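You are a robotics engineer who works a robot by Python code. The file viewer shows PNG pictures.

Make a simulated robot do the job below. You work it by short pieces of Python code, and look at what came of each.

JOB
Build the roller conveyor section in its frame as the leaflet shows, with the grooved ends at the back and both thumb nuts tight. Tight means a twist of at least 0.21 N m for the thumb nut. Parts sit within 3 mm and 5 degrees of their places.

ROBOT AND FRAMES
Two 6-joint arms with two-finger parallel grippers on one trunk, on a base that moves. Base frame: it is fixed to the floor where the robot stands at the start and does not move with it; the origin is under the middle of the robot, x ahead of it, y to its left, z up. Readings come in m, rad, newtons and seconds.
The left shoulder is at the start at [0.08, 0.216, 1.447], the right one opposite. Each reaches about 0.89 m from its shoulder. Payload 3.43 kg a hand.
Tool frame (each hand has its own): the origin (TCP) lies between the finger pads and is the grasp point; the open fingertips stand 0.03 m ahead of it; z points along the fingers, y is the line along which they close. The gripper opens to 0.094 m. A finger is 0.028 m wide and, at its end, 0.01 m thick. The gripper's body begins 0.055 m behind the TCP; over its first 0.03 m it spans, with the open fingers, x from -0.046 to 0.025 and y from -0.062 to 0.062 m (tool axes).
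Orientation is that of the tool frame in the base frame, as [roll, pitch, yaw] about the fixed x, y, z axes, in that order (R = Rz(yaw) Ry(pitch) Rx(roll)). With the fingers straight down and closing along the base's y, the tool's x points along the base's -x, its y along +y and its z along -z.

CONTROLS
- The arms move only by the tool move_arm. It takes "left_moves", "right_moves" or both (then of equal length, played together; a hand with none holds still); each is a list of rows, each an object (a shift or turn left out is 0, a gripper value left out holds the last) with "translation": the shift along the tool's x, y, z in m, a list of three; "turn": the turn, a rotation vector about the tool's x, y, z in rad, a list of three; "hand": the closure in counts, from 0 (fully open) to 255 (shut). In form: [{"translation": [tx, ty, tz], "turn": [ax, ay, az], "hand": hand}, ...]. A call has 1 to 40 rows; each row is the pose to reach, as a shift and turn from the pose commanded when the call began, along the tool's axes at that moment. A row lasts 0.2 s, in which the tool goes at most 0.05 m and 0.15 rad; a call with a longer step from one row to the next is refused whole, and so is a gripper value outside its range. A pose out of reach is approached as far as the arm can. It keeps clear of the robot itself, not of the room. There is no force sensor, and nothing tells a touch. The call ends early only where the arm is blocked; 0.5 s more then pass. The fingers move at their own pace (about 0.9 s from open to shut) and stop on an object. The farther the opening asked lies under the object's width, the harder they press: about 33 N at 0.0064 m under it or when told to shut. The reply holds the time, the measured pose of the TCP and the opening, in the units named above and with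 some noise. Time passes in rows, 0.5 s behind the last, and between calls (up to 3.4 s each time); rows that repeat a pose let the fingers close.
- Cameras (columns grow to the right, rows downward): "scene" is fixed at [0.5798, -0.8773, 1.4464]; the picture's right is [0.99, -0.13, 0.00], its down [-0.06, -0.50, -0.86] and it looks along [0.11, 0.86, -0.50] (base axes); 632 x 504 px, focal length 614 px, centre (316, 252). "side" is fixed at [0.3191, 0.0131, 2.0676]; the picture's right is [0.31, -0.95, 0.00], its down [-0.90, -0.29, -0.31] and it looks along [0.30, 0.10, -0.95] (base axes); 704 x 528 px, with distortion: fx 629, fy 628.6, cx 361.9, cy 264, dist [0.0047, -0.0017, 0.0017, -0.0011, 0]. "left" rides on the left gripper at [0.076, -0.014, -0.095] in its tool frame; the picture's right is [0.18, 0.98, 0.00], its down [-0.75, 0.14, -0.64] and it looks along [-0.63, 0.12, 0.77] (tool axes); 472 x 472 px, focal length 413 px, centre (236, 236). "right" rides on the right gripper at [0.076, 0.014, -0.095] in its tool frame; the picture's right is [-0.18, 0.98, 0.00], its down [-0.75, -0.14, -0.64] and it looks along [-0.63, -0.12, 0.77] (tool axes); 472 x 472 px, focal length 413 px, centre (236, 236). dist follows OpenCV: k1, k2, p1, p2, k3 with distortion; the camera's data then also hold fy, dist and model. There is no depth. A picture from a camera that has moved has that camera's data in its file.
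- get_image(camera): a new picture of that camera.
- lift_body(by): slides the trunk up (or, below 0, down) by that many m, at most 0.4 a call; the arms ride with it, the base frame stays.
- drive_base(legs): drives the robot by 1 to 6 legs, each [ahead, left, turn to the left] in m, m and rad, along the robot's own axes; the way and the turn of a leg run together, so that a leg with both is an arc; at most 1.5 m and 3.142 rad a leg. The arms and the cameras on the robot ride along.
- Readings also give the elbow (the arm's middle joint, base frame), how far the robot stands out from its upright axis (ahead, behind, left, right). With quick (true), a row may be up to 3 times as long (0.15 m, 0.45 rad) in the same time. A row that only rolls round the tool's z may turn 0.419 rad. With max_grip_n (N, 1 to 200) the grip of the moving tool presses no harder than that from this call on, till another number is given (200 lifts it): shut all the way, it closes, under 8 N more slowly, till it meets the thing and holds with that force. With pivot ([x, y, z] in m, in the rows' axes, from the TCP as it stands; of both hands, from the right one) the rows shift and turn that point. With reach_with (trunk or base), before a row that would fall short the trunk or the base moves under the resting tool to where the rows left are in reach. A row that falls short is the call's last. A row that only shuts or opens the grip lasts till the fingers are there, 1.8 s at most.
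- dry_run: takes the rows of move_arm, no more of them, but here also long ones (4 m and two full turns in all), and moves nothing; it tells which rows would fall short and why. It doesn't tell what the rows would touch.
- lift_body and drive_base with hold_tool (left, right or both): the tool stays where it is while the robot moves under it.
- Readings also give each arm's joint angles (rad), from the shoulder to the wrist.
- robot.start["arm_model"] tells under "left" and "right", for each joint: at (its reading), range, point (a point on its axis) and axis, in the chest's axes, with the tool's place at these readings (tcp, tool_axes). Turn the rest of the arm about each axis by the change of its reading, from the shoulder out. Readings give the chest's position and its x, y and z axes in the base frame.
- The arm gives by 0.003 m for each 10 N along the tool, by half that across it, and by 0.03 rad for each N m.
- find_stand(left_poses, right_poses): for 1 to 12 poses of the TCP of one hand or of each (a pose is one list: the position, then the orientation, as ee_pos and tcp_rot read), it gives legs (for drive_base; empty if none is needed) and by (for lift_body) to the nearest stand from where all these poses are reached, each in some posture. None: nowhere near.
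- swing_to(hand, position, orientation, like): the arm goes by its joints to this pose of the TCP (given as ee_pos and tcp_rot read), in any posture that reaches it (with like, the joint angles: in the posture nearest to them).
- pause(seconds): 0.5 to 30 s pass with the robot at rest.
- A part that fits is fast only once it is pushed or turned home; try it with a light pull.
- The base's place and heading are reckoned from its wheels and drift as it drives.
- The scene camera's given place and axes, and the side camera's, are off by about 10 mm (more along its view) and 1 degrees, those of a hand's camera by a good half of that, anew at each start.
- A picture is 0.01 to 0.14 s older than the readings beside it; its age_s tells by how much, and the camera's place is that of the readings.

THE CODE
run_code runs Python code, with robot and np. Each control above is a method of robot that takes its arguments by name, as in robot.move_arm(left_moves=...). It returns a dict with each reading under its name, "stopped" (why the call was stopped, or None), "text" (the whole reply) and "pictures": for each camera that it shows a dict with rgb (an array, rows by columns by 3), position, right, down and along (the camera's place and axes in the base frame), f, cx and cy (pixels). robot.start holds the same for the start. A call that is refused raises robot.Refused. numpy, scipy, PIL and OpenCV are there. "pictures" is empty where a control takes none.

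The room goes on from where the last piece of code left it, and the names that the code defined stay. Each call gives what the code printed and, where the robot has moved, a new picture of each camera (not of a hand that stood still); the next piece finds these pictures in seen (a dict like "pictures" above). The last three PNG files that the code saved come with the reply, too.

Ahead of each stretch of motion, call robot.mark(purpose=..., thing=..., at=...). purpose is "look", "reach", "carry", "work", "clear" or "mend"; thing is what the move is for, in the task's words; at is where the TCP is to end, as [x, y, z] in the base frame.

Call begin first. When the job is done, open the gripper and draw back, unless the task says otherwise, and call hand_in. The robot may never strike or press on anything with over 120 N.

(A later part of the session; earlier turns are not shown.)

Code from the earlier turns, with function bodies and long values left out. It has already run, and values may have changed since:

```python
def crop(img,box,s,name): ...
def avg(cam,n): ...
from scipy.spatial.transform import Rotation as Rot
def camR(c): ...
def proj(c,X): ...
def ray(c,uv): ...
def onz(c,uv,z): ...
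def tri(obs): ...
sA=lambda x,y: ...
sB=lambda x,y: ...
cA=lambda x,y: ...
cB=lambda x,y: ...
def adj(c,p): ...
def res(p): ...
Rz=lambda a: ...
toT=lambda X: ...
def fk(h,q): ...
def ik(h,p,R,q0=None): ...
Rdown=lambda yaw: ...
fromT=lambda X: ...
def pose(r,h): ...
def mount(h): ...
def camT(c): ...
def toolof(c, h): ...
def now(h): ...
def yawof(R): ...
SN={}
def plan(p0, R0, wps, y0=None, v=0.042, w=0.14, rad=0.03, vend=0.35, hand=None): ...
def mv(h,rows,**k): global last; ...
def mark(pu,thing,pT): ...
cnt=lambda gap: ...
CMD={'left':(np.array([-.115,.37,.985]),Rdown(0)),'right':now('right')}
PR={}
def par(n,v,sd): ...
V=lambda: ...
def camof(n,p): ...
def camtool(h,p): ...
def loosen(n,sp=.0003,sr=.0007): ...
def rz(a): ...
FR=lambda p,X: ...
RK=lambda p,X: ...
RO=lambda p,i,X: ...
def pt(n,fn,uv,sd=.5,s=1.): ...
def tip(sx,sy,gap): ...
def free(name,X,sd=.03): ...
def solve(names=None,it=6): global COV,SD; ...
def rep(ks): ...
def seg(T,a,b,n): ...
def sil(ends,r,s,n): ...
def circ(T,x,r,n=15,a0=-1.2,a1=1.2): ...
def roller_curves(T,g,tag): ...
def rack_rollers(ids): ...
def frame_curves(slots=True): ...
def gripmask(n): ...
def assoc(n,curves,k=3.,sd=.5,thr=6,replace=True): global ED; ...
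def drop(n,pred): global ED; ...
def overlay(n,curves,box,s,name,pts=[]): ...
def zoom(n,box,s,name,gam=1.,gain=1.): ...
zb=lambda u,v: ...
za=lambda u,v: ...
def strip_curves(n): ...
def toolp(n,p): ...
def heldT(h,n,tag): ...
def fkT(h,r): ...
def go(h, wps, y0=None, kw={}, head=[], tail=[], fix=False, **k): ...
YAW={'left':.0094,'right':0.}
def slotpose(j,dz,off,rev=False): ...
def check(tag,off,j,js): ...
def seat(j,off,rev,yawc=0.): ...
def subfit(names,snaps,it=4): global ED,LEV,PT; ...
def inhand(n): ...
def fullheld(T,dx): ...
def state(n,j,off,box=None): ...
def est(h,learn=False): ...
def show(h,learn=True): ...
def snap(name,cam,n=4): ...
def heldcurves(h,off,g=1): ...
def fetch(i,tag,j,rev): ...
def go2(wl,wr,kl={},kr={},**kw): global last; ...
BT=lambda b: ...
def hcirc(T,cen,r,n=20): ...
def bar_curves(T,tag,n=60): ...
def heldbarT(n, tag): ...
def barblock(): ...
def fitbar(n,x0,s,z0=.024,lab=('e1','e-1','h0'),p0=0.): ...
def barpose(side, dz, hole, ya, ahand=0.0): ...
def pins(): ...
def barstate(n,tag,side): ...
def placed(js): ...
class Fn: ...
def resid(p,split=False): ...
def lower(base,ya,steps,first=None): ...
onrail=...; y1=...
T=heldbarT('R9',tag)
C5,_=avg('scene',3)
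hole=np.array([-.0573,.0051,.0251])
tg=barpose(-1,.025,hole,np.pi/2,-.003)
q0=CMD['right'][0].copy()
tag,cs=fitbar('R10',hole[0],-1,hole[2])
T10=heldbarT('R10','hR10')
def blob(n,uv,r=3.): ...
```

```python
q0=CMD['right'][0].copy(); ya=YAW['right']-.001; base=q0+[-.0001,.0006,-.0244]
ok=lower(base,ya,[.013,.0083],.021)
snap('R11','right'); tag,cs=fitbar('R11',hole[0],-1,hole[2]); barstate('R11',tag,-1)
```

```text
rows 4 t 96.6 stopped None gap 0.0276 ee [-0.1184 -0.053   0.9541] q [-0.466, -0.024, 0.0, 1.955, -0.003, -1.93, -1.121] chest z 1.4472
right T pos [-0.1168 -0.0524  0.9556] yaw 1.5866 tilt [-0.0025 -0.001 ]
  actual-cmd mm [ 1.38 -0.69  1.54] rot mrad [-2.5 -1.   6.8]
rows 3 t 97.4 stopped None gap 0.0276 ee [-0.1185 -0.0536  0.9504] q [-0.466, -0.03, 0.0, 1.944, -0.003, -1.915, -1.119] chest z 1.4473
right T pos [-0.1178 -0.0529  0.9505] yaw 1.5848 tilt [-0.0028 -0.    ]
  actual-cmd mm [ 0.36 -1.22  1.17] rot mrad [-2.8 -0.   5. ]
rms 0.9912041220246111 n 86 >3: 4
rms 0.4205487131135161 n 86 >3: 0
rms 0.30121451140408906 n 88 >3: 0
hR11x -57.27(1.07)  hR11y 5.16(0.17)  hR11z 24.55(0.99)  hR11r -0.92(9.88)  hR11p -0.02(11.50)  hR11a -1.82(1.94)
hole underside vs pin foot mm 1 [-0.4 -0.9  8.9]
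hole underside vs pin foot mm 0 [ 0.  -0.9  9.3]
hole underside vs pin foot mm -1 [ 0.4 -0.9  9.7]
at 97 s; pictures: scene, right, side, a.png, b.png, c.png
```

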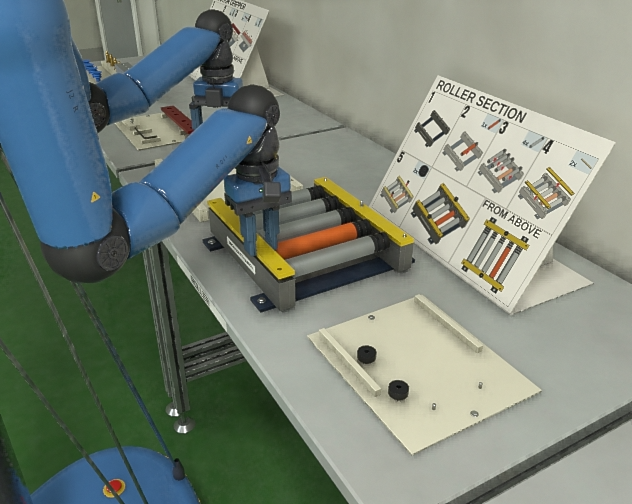

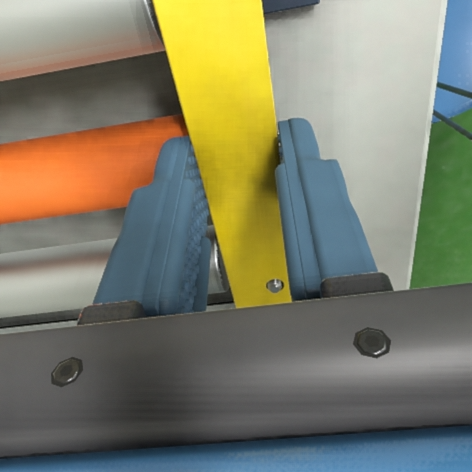

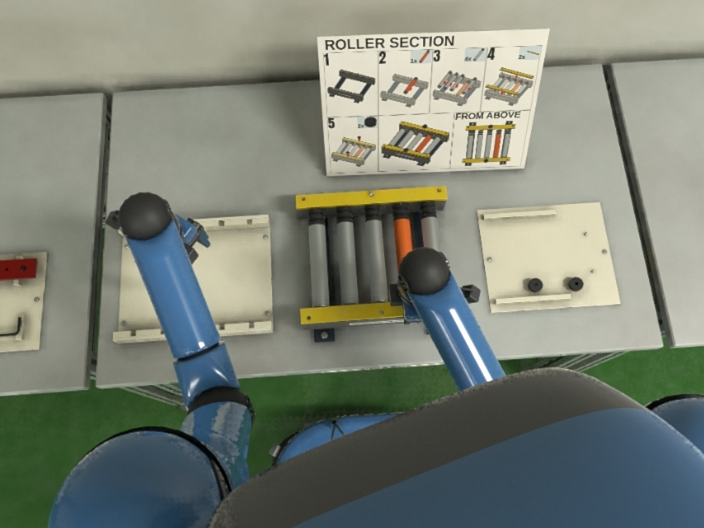

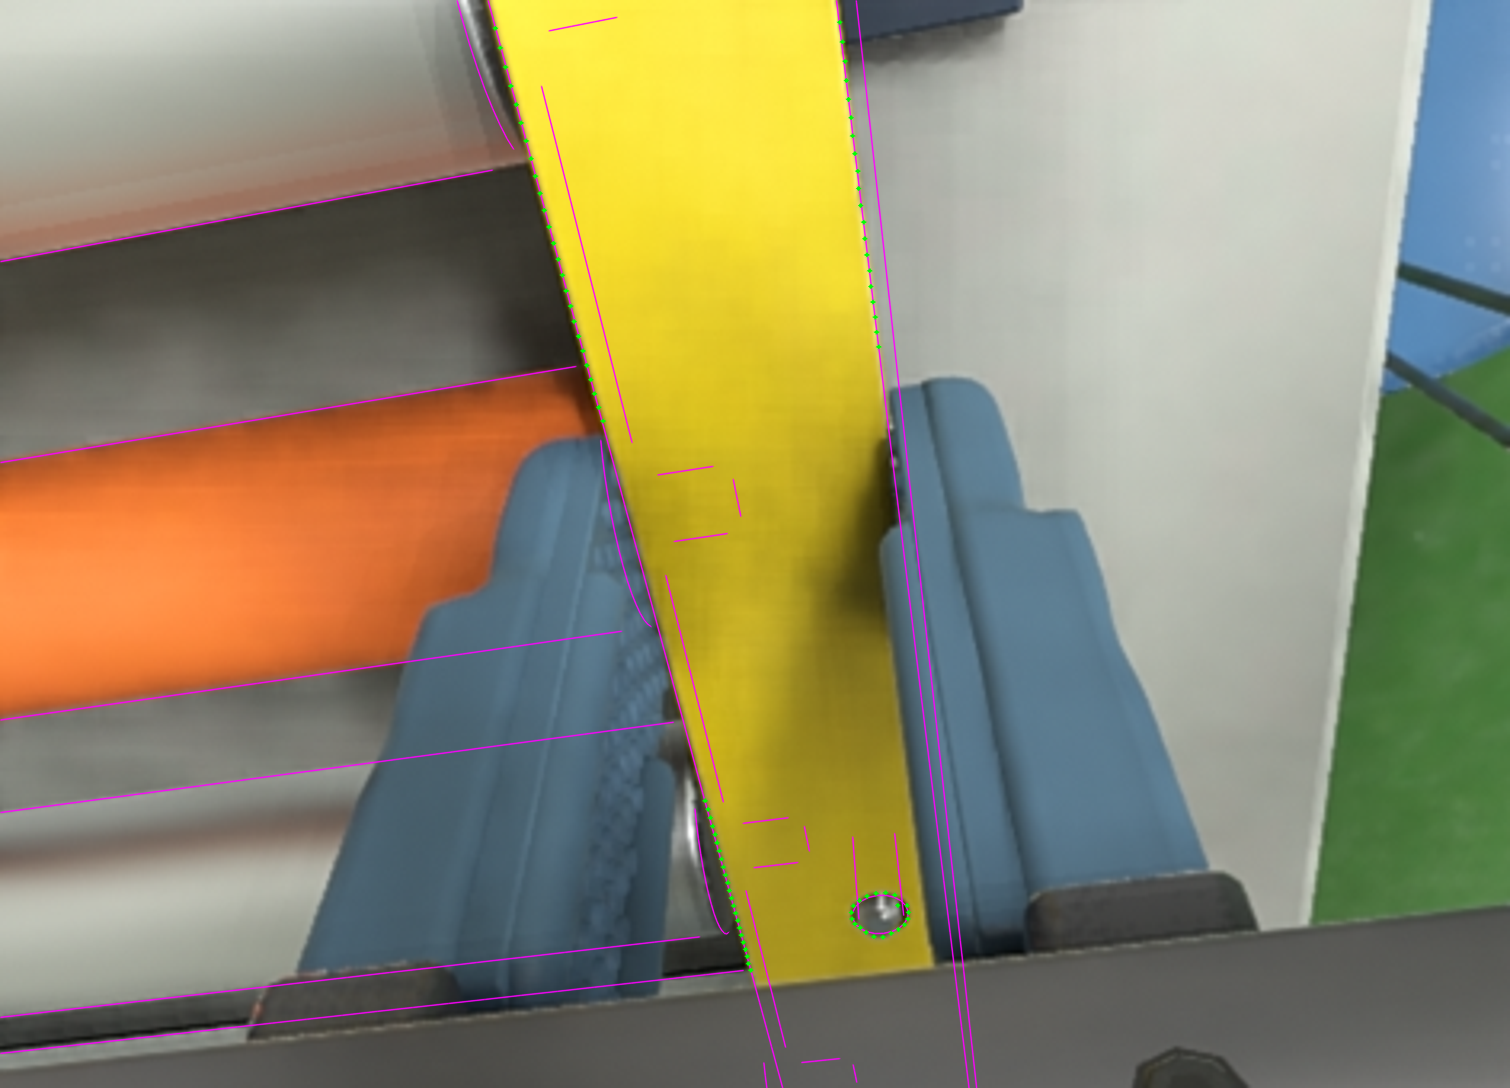

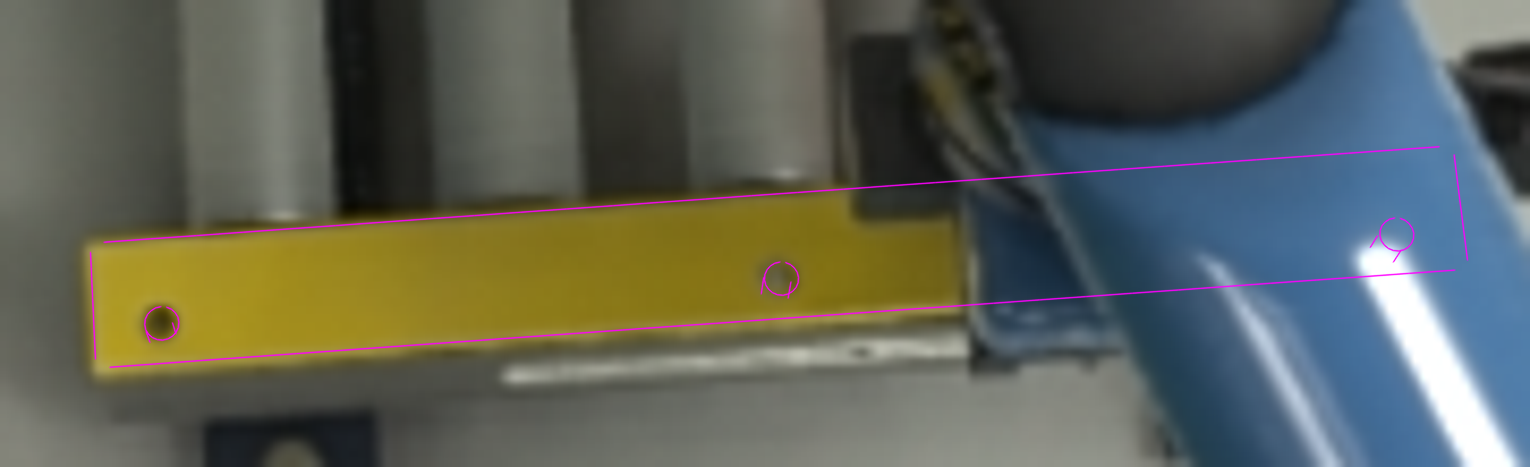

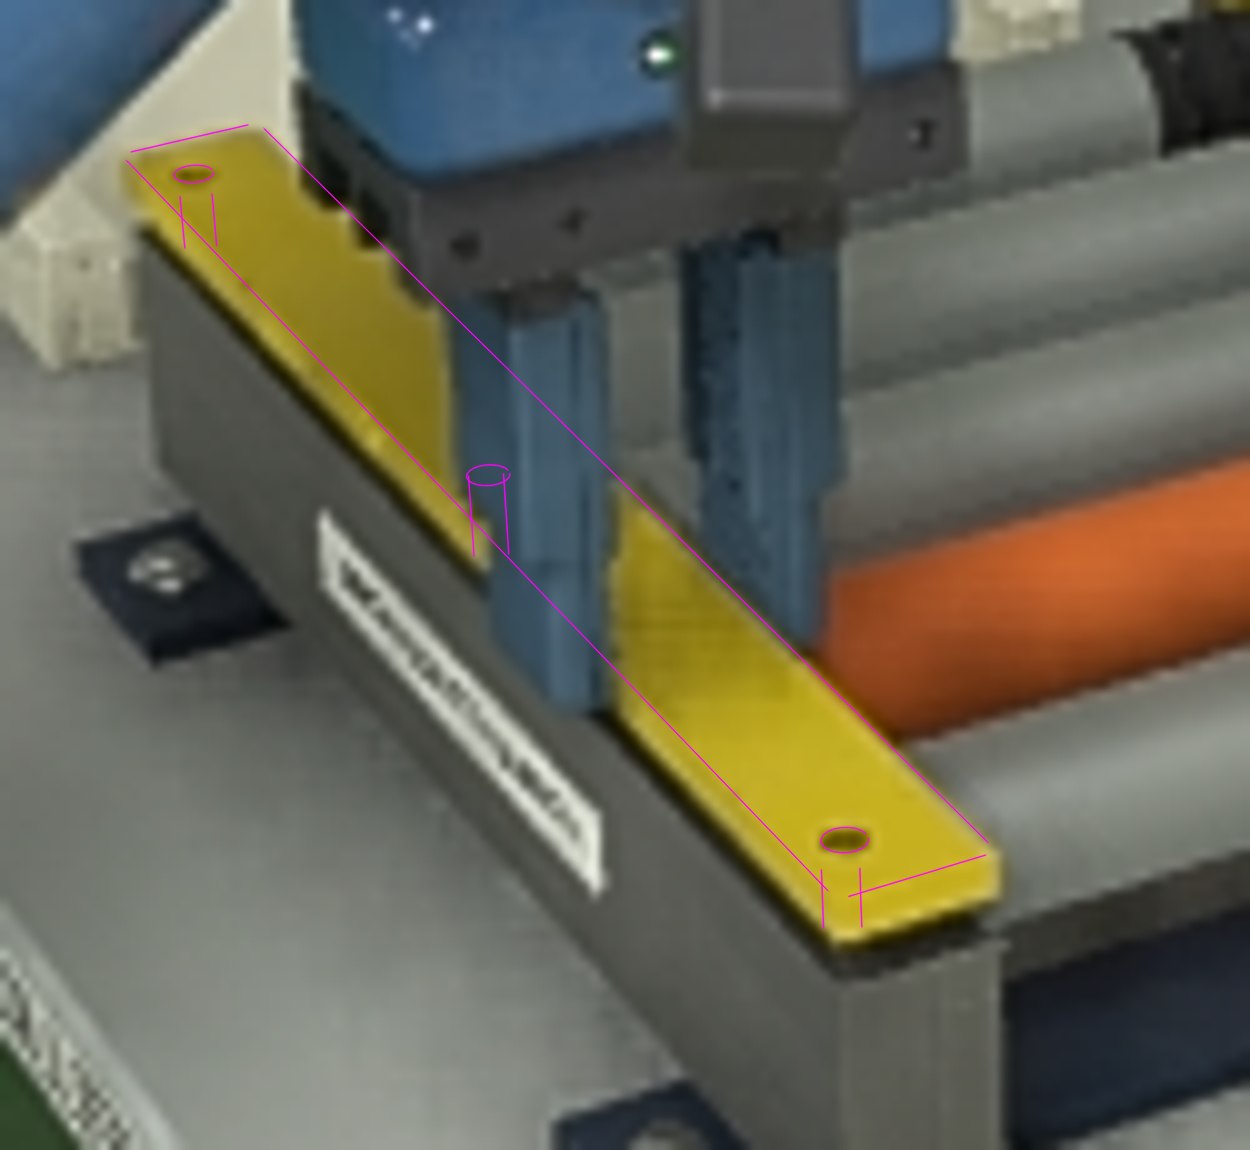

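```python
q0=CMD['right'][0].copy(); mark('clear','yellow bar',(q0[0],q0[1],.975)); mv('right',[{'hand':cnt(.046)}]); show('right')
snap('R12','right'); cs=bar_curves(onrail(-1),'x',20)+pins(); overlay('R12',cs,(0,0,472,340),3.2,'a.png')
C5,_=avg('scene',4); SN['C5']=dict(camT(C5),cam='scene'); overlay('C5',cs+bar_curves(onrail(1),'x',20),(195,165,425,300),6.5,'c.png')
```

```text
rows 1 t 98.2 stopped None gap 0.0463 ee [-0.1195 -0.0527  0.9508] q [-0.468, -0.031, 0.0, 1.944, -0.003, -1.913, -1.117] chest z 1.4472
right T pos [-0.1183 -0.0522  0.9502] yaw 1.5850 tilt [-0.0028 -0.0012]
at 98 s; pictures: scene, right, side, a.png, c.png
```

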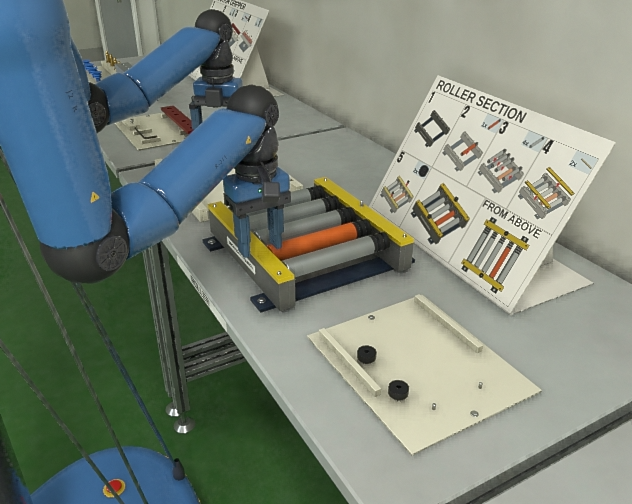

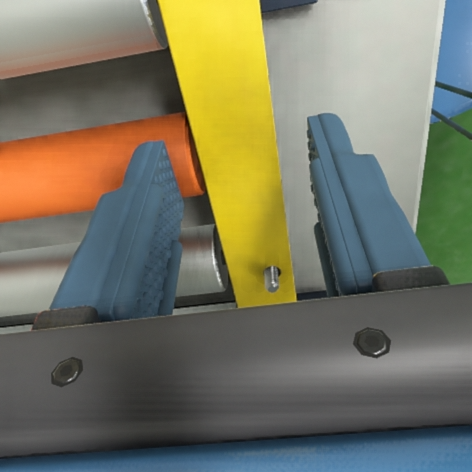

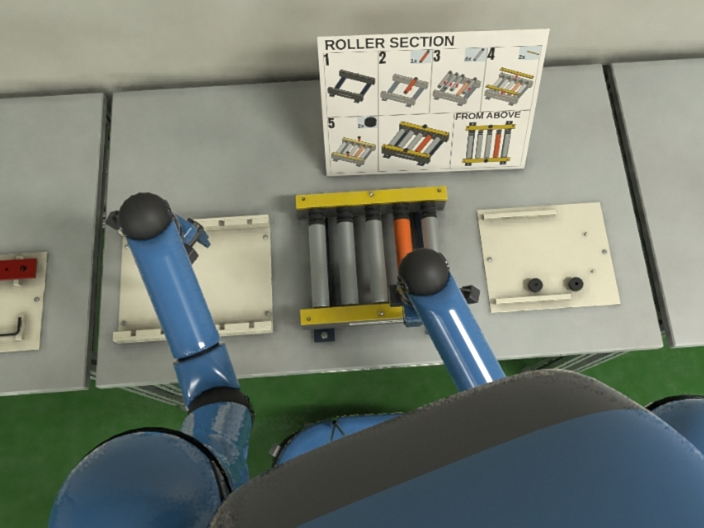

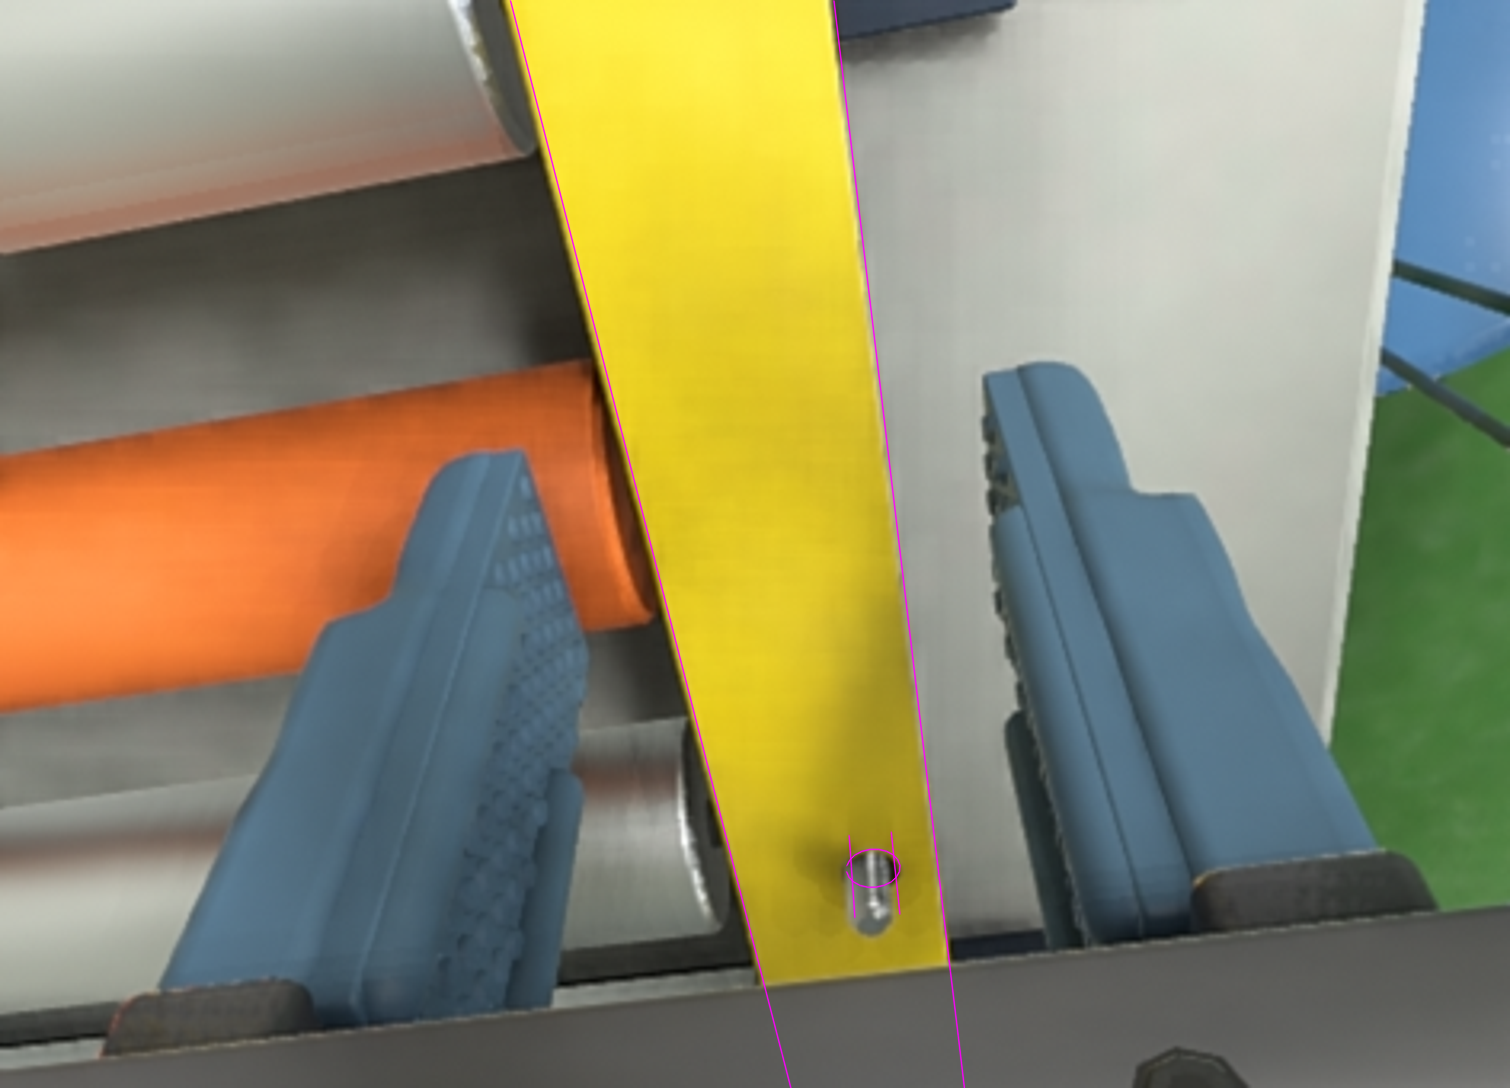

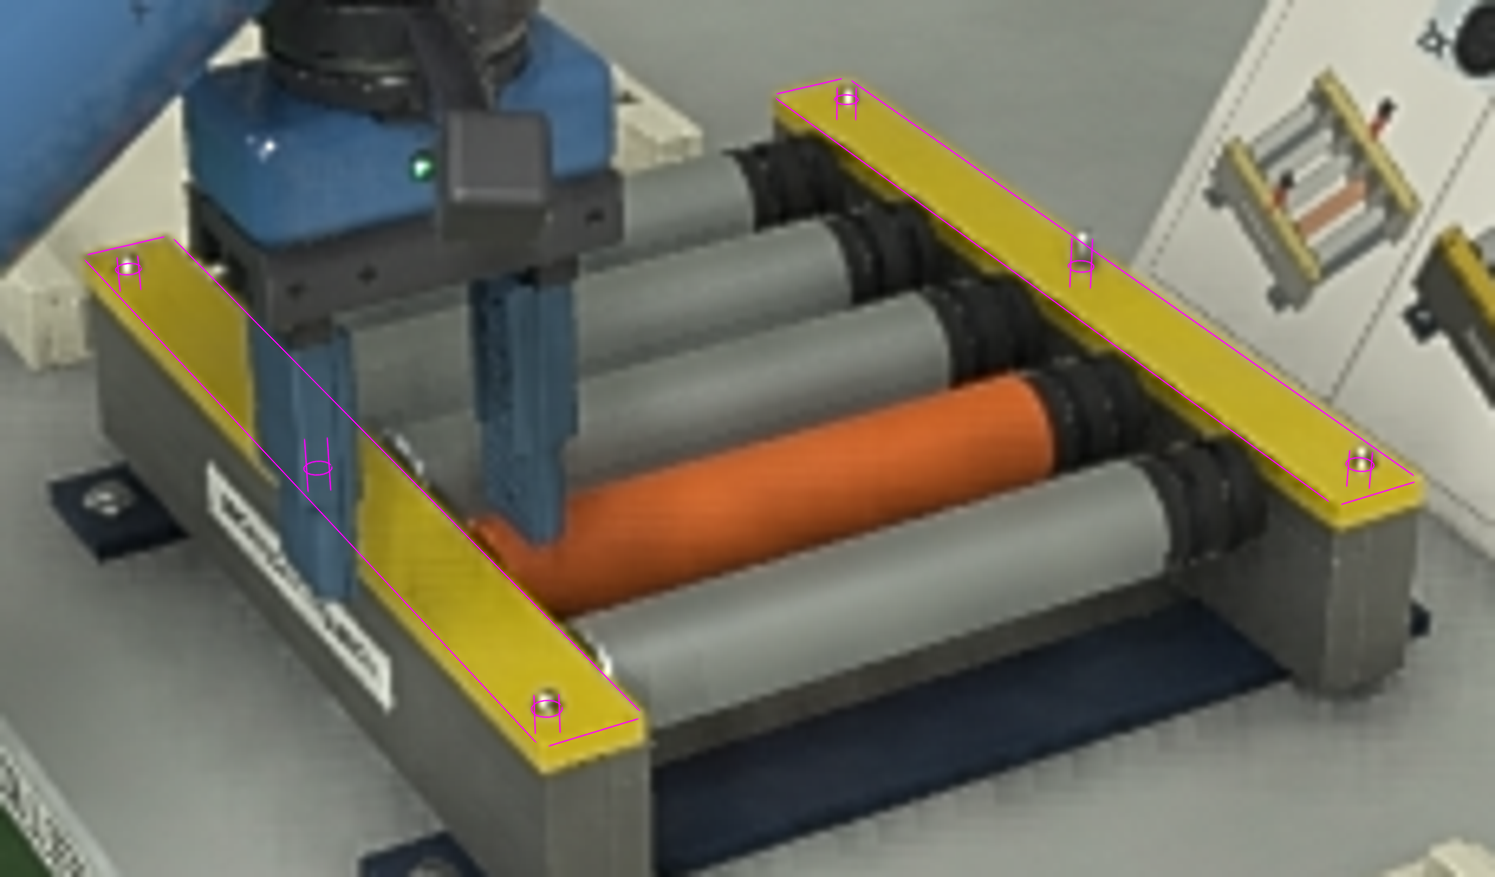

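```python
zoom('R1',(0,0,110,70),12,'a.png',.6,1.3); zoom('R2',(40,220,130,310),12,'b.png',.6,1.3); zoom('C0',(345,335,420,410),16,'c.png',.55,1.5)
p=V()
for n,k,vs in (('R1','n1',[(180,181),(229,160),(251,102),(241,38),(110,174)]),('R2','n2',[(234,803),(303,806),(182,826),(168,865),(190,912),(240,947)])):
    c=camof(n,p); C=np.array(free(k,0)(p)); print(k,C)
    for uv in vs:
        d=onz(c,np.array(uv)/3.2,C[2])-C; print('  r %.1f  ang %.1f'%(np.hypot(*d[:2])*1e3,np.degrees(np.arctan2(d[1],d[0]))))
```

```text
n1 [-0.0711 -0.3064  0.8705]
  r 14.0  ang -99.2
  r 14.1  ang -69.5
  r 13.6  ang -36.5
  r 13.4  ang -6.8
  r 14.8  ang -133.6
n2 [-0.0734 -0.3873  0.8705]
  r 14.0  ang 85.1
  r 14.3  ang 53.2
  r 14.0  ang 117.7
  r 13.6  ang 148.1
  r 13.4  ang -177.0
  r 13.3  ang -143.0
at 98 s; pictures: a.png, b.png, c.png
```

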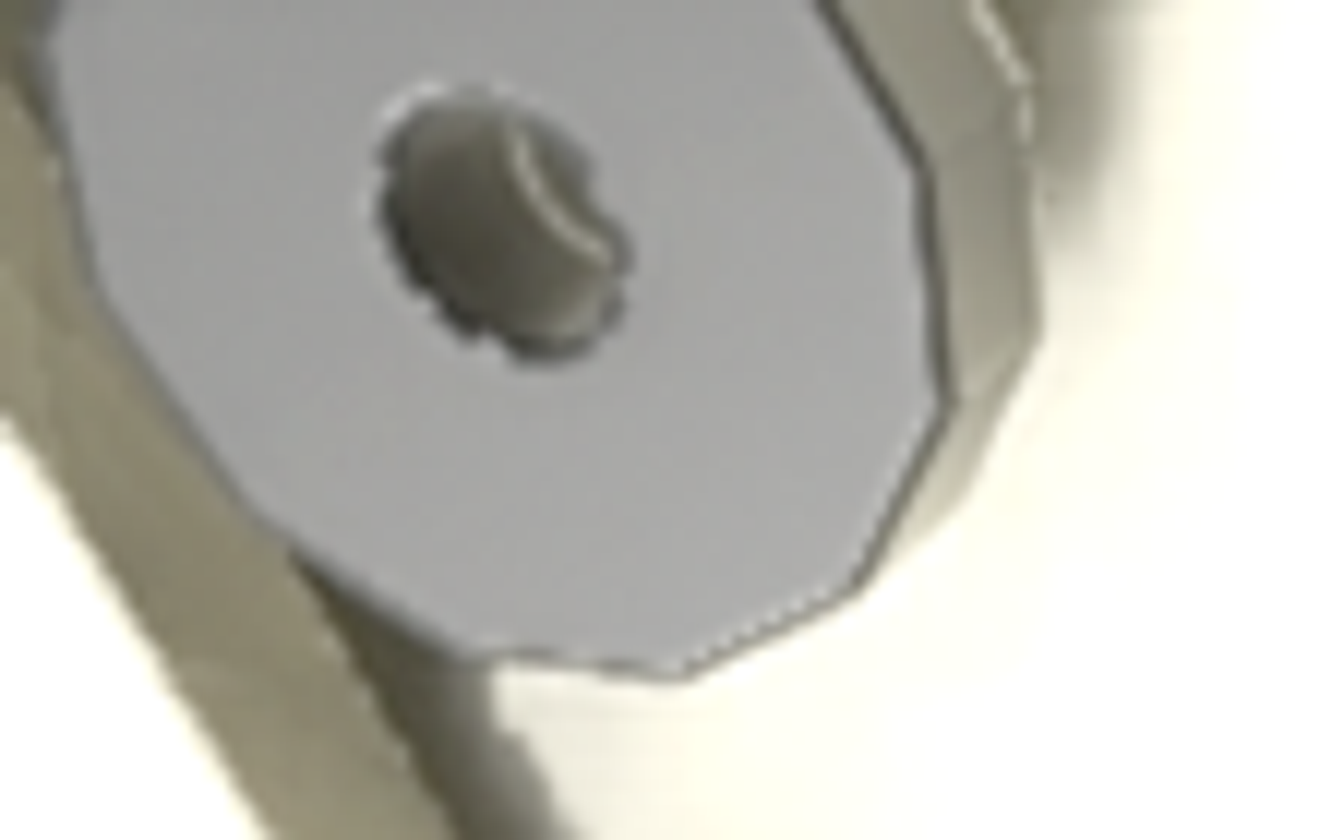

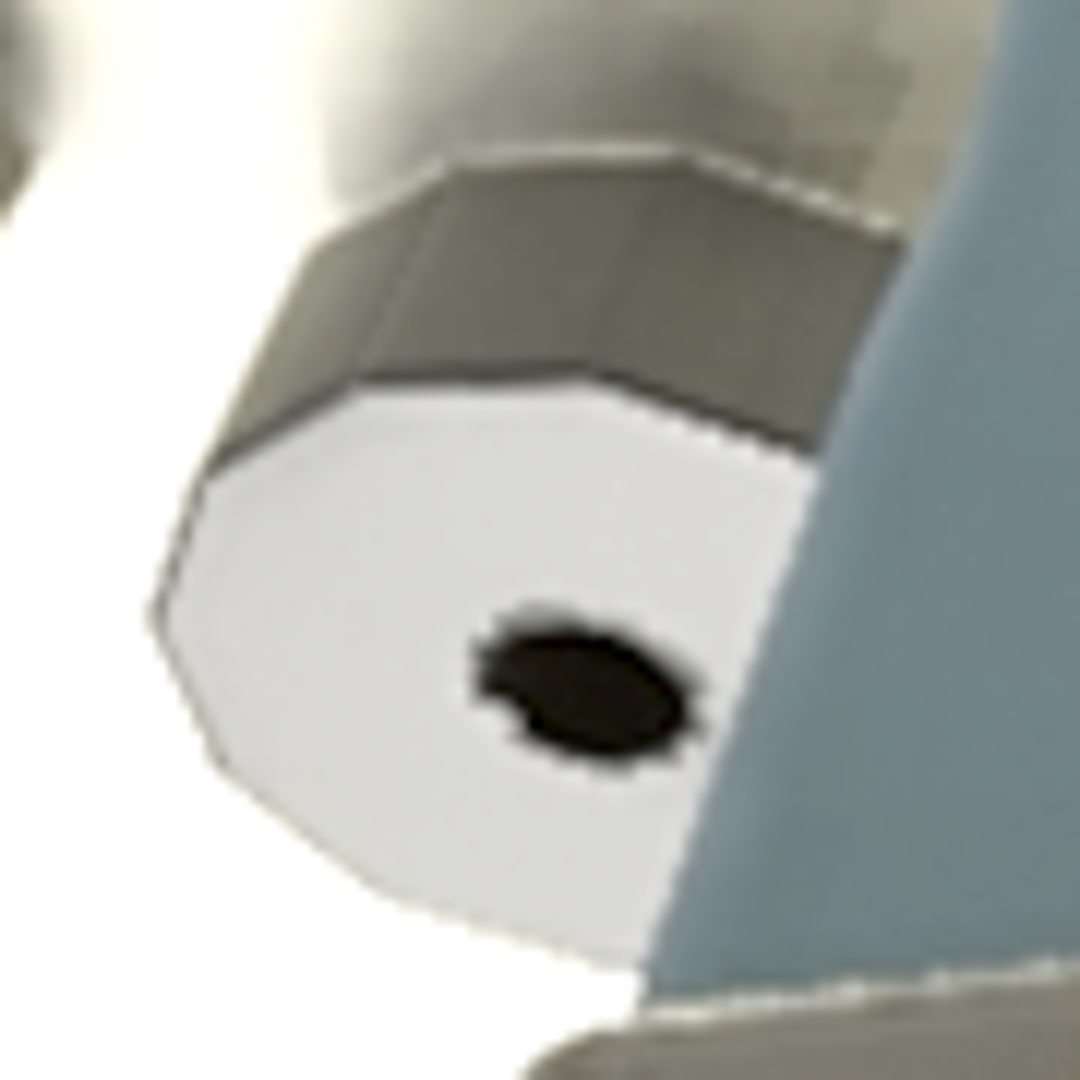

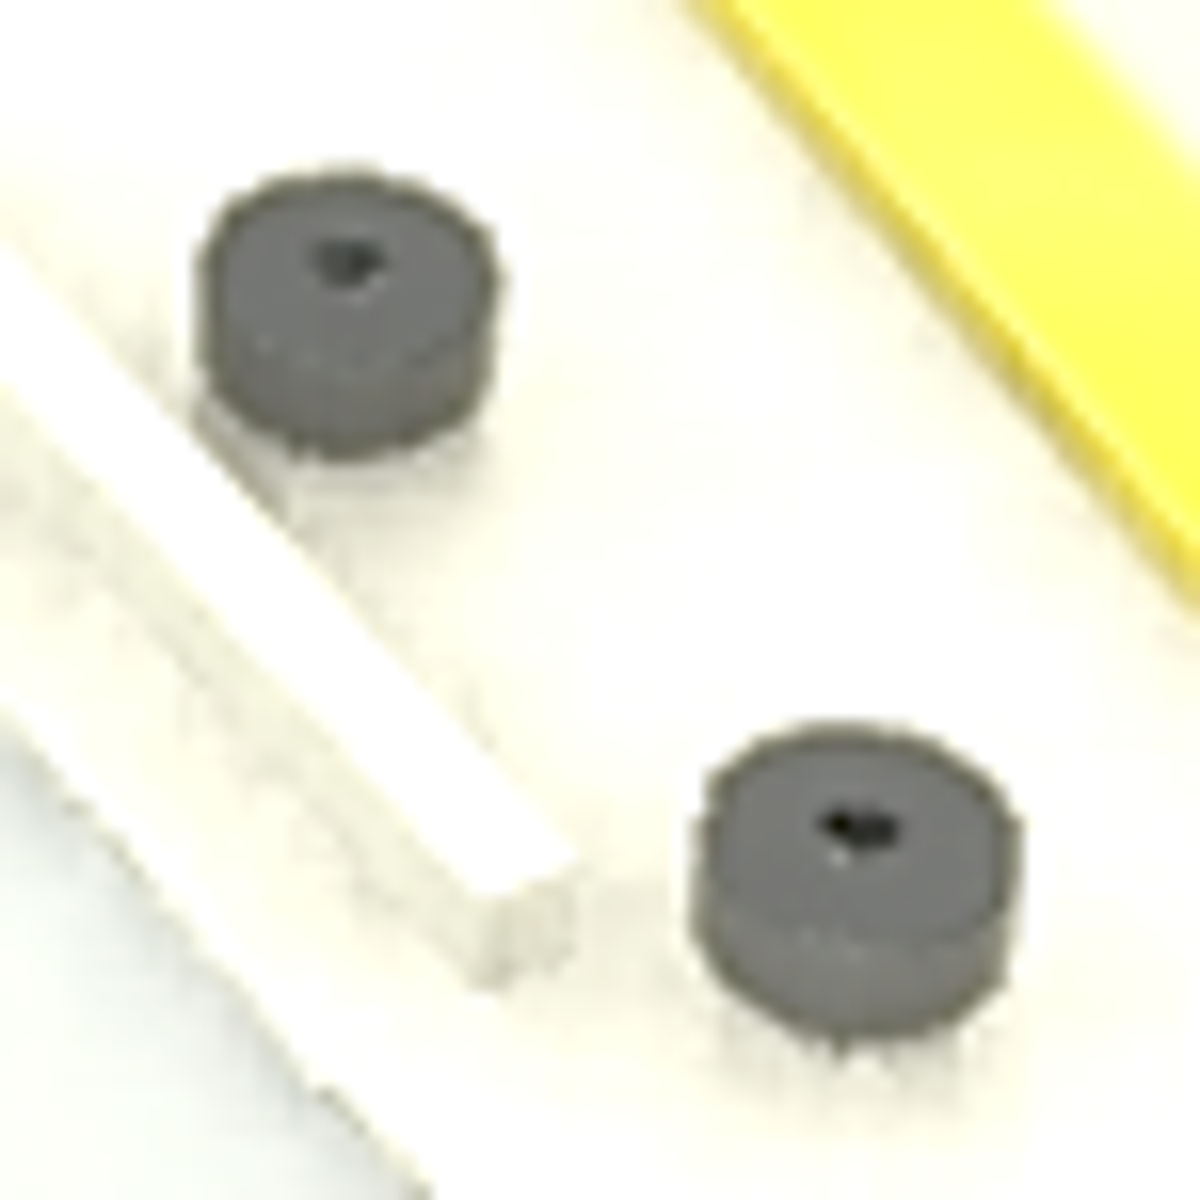

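```python
p=V(); c=camof('R2',p); A=onz(c,(40+355/12,220+385/12),p['n2Z']); zs=np.linspace(0,.02,201); print('knob thickness',zs[np.argmin([np.linalg.norm(proj(c,A-[0,0,z])[0]-[40+450/12,220+165/12]) for z in zs])])
n2=np.array(free('n2',0)(p)); yn=np.radians(131.5); q0=CMD['right'][0].copy(); zg=n2[2]-.010+.03-.0008
wps=[(q0[0],q0[1],.972,YAW['right']),(n2[0],n2[1],.965,yn),(n2[0],n2[1],zg,yn)]
print(robot.dry_run(right_moves=plan(*CMD['right'],wps,y0=YAW['right']))['text'])
mark('reach','thumb nut',(n2[0],n2[1],zg))
go('right',wps,rad=.025,vend=.2)
snap('R13','right')
mv('right',[{'hand':255}],max_grip_n=18); pa,Ra=show('right'); print(Ra.T@(n2-pa))
snap('R14','right'); zoom('R13',(120,60,360,300),4.5,'a.png',.8); zoom('R14',(120,60,360,300),4.5,'b.png',.8)
```

```text
knob thickness 0.0103
every row is in reach
rows 12 t 101.1 stopped None gap 0.0464 ee [-0.074  -0.3868  0.8907] q [0.485, 0.094, 0.0, 1.613, -0.003, -1.709, -2.779] chest z 1.4472
right T pos [-0.074  -0.3865  0.891 ] yaw 2.2948 tilt [-0.0019  0.0036]
  actual-cmd mm [-0.54  0.78  1.32] rot mrad [-1.9  3.6 -0.3]
rows 1 t 102.5 stopped None gap 0.0271 ee [-0.0751 -0.3864  0.8916] q [0.485, 0.094, 0.0, 1.614, -0.003, -1.712, -2.779] chest z 1.4472
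right T pos [-0.0743 -0.3861  0.8913] yaw 2.2950 tilt [-0.0014  0.0051]
[0.0015 0.0001 0.0208]
at 103 s; pictures: scene, right, side, a.png, b.png
```

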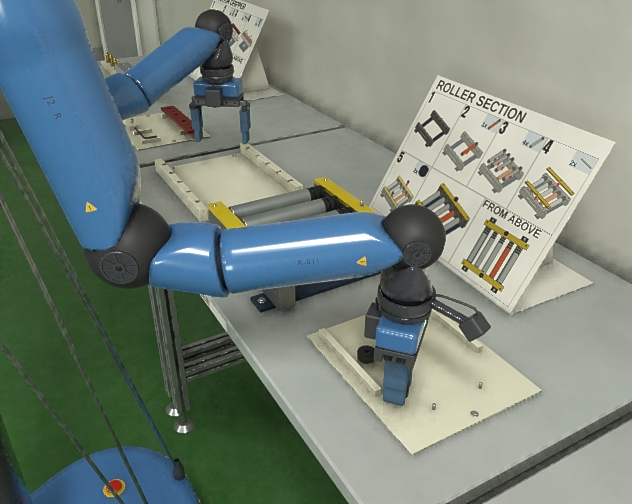

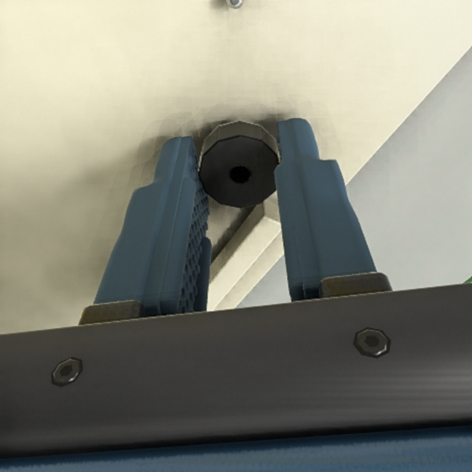

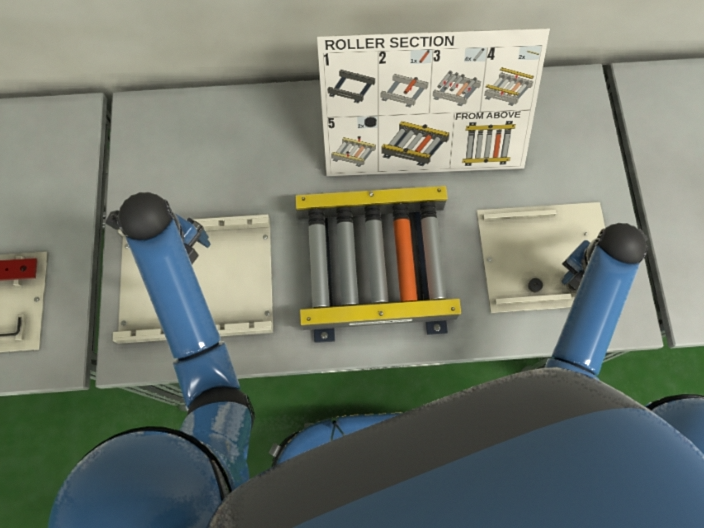

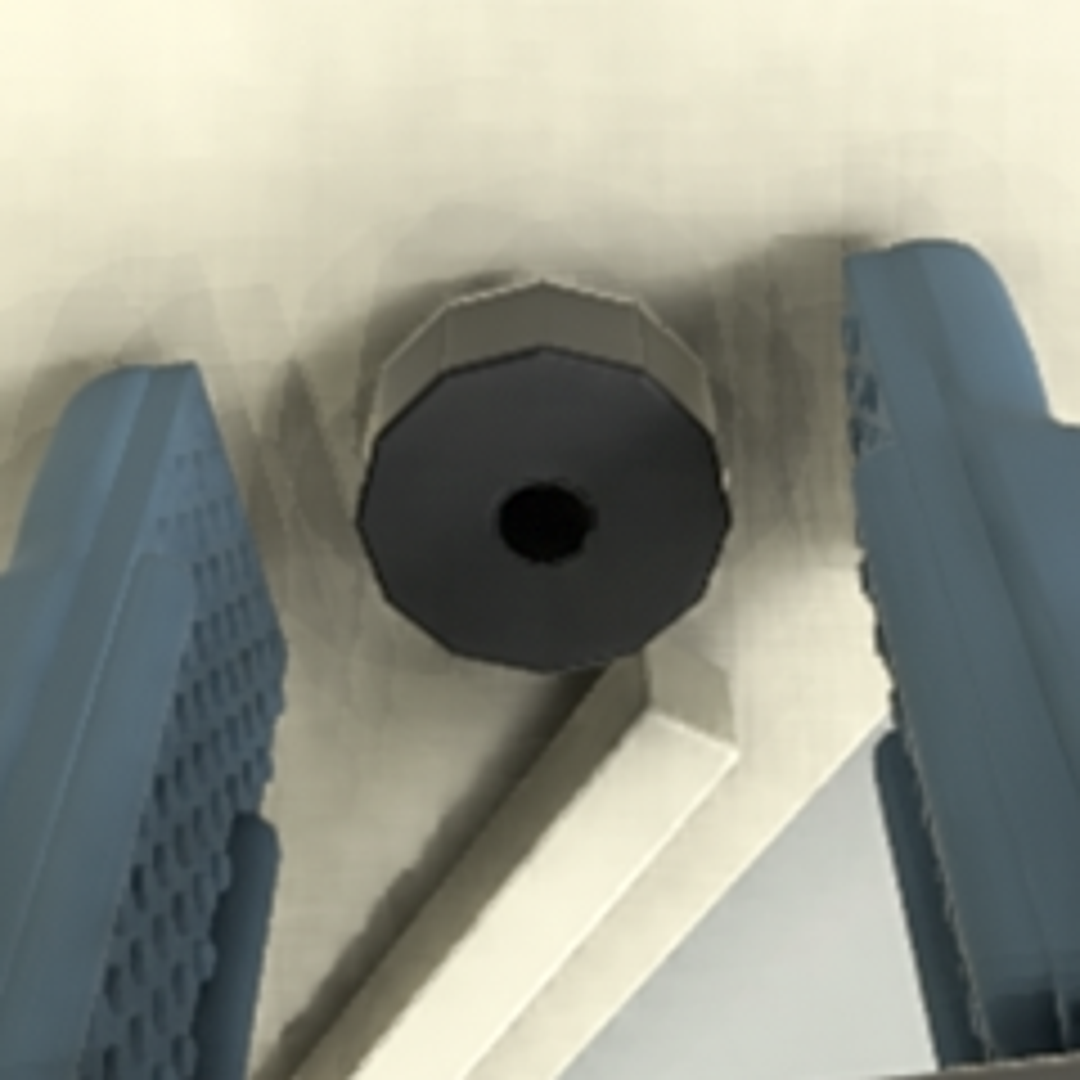

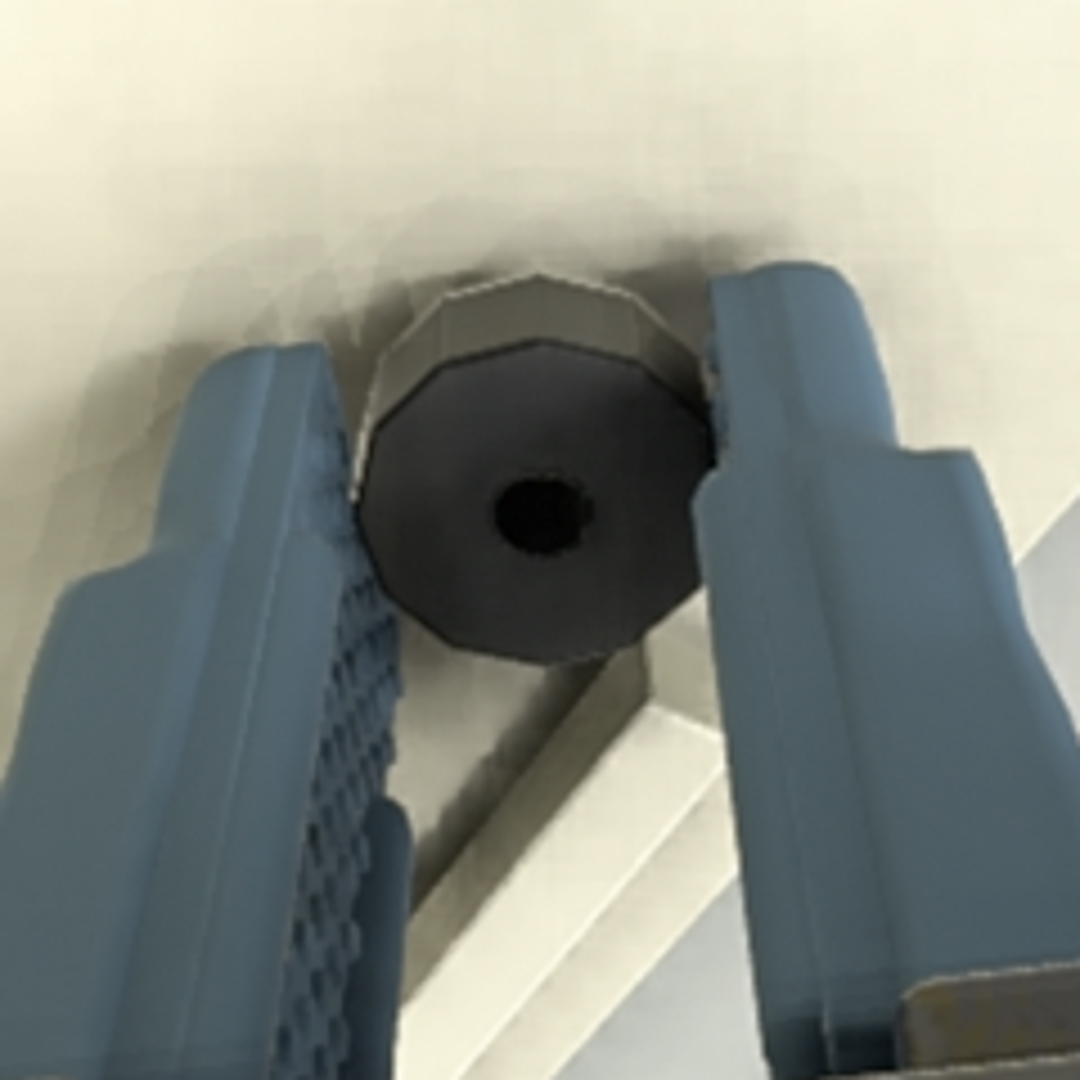

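```python
par('NR',.014,.001)
def nutT(n,tag):
    def T(p,X):
        t,R=toolp(n,p); Rr=Rot.from_rotvec([p[tag+'r'],p[tag+'p'],0]).as_matrix()@rz(p[tag+'a'])
        return (np.array(X,float)@Rr.T+[p[tag+'x'],p[tag+'y'],p[tag+'z']])@R.T+t   # z down, origin top centre
    return T
def nut_curves(T,tag,z=0.,ks=range(12)):
    out=[]
    for k in ks:
        a0,a1=np.radians(15+30*k),np.radians(45+30*k)
        def A(p,f,a0=a0,a1=a1): return [p['NR']*((1-f)*np.cos(a0)+f*np.cos(a1)),p['NR']*((1-f)*np.sin(a0)+f*np.sin(a1)),z]
        out.append((f'{tag}k{k}z{int(z*1e3)}',seg(T,lambda p,A=A:A(p,.2),lambda p,A=A:A(p,.8),5)))
    return out
def fitnut(n,x0,y0,z0,zsd=.001,a0=0.,held=True,extra=[],asd=.15):
    tag='n'+n
    for k,v,sd in (('x',x0,.002),('y',y0,.002),('z',z0,zsd),('r',0,.005),('p',0,.005),('a',a0,asd)): par(tag+k,v,sd)
    SN[n]['block']=[[[70,330],[140,190],[168,140],[193,134],[203,200],[206,320]],[[279,118],[310,112],[345,155],[420,295],[296,305],[278,175]]] if held else []
    T=nutT(n,tag); cs=nut_curves(T,tag,0,[3,4,5,6,7] if held else range(12))+nut_curves(T,tag,0,[10,11,0] if held else [])+nut_curves(T,tag,.01,[10,11,0])
    for k in (5,3,2): assoc(n,cs,k,thr=4); subfit([tag+k for k in 'xyzrpa']+extra,[n])
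    rep([tag+k for k in 'xyza']+extra); return tag,nut_curves(T,tag)+nut_curves(T,tag,.01,[9,10,11,0,1])
t13,R13=toolp('R13',V()); h13=R13.T@(n2-t13)
tag,cs=fitnut('R13',*h13,zsd=.0005,held=False,extra=['NR']); overlay('R13',cs,(170,100,310,230),7,'a.png')
tag,cs=fitnut('R14',.0015,0,.0208,zsd=.0005); overlay('R14',cs,(170,100,310,230),7,'b.png')
```

```text
rms 1.5233596945603485 n 75 >3: 2
rms 0.8778481615507704 n 75 >3: 1
rms 0.6069043486991238 n 74 >3: 0
nR13x 1.44(0.29)  nR13y 0.17(0.06)  nR13z 20.64(0.48)  nR13a -85.19(15.07)  NR 14.01(0.07)
rms 0.7954366397255999 n 51 >3: 0
rms 0.8608630381825043 n 50 >3: 0
rms 0.8138291613407486 n 50 >3: 0
nR14x 1.98(0.14)  nR14y 0.02(0.07)  nR14z 20.84(0.26)  nR14a -82.34(19.37)
at 103 s; pictures: a.png, b.png
```

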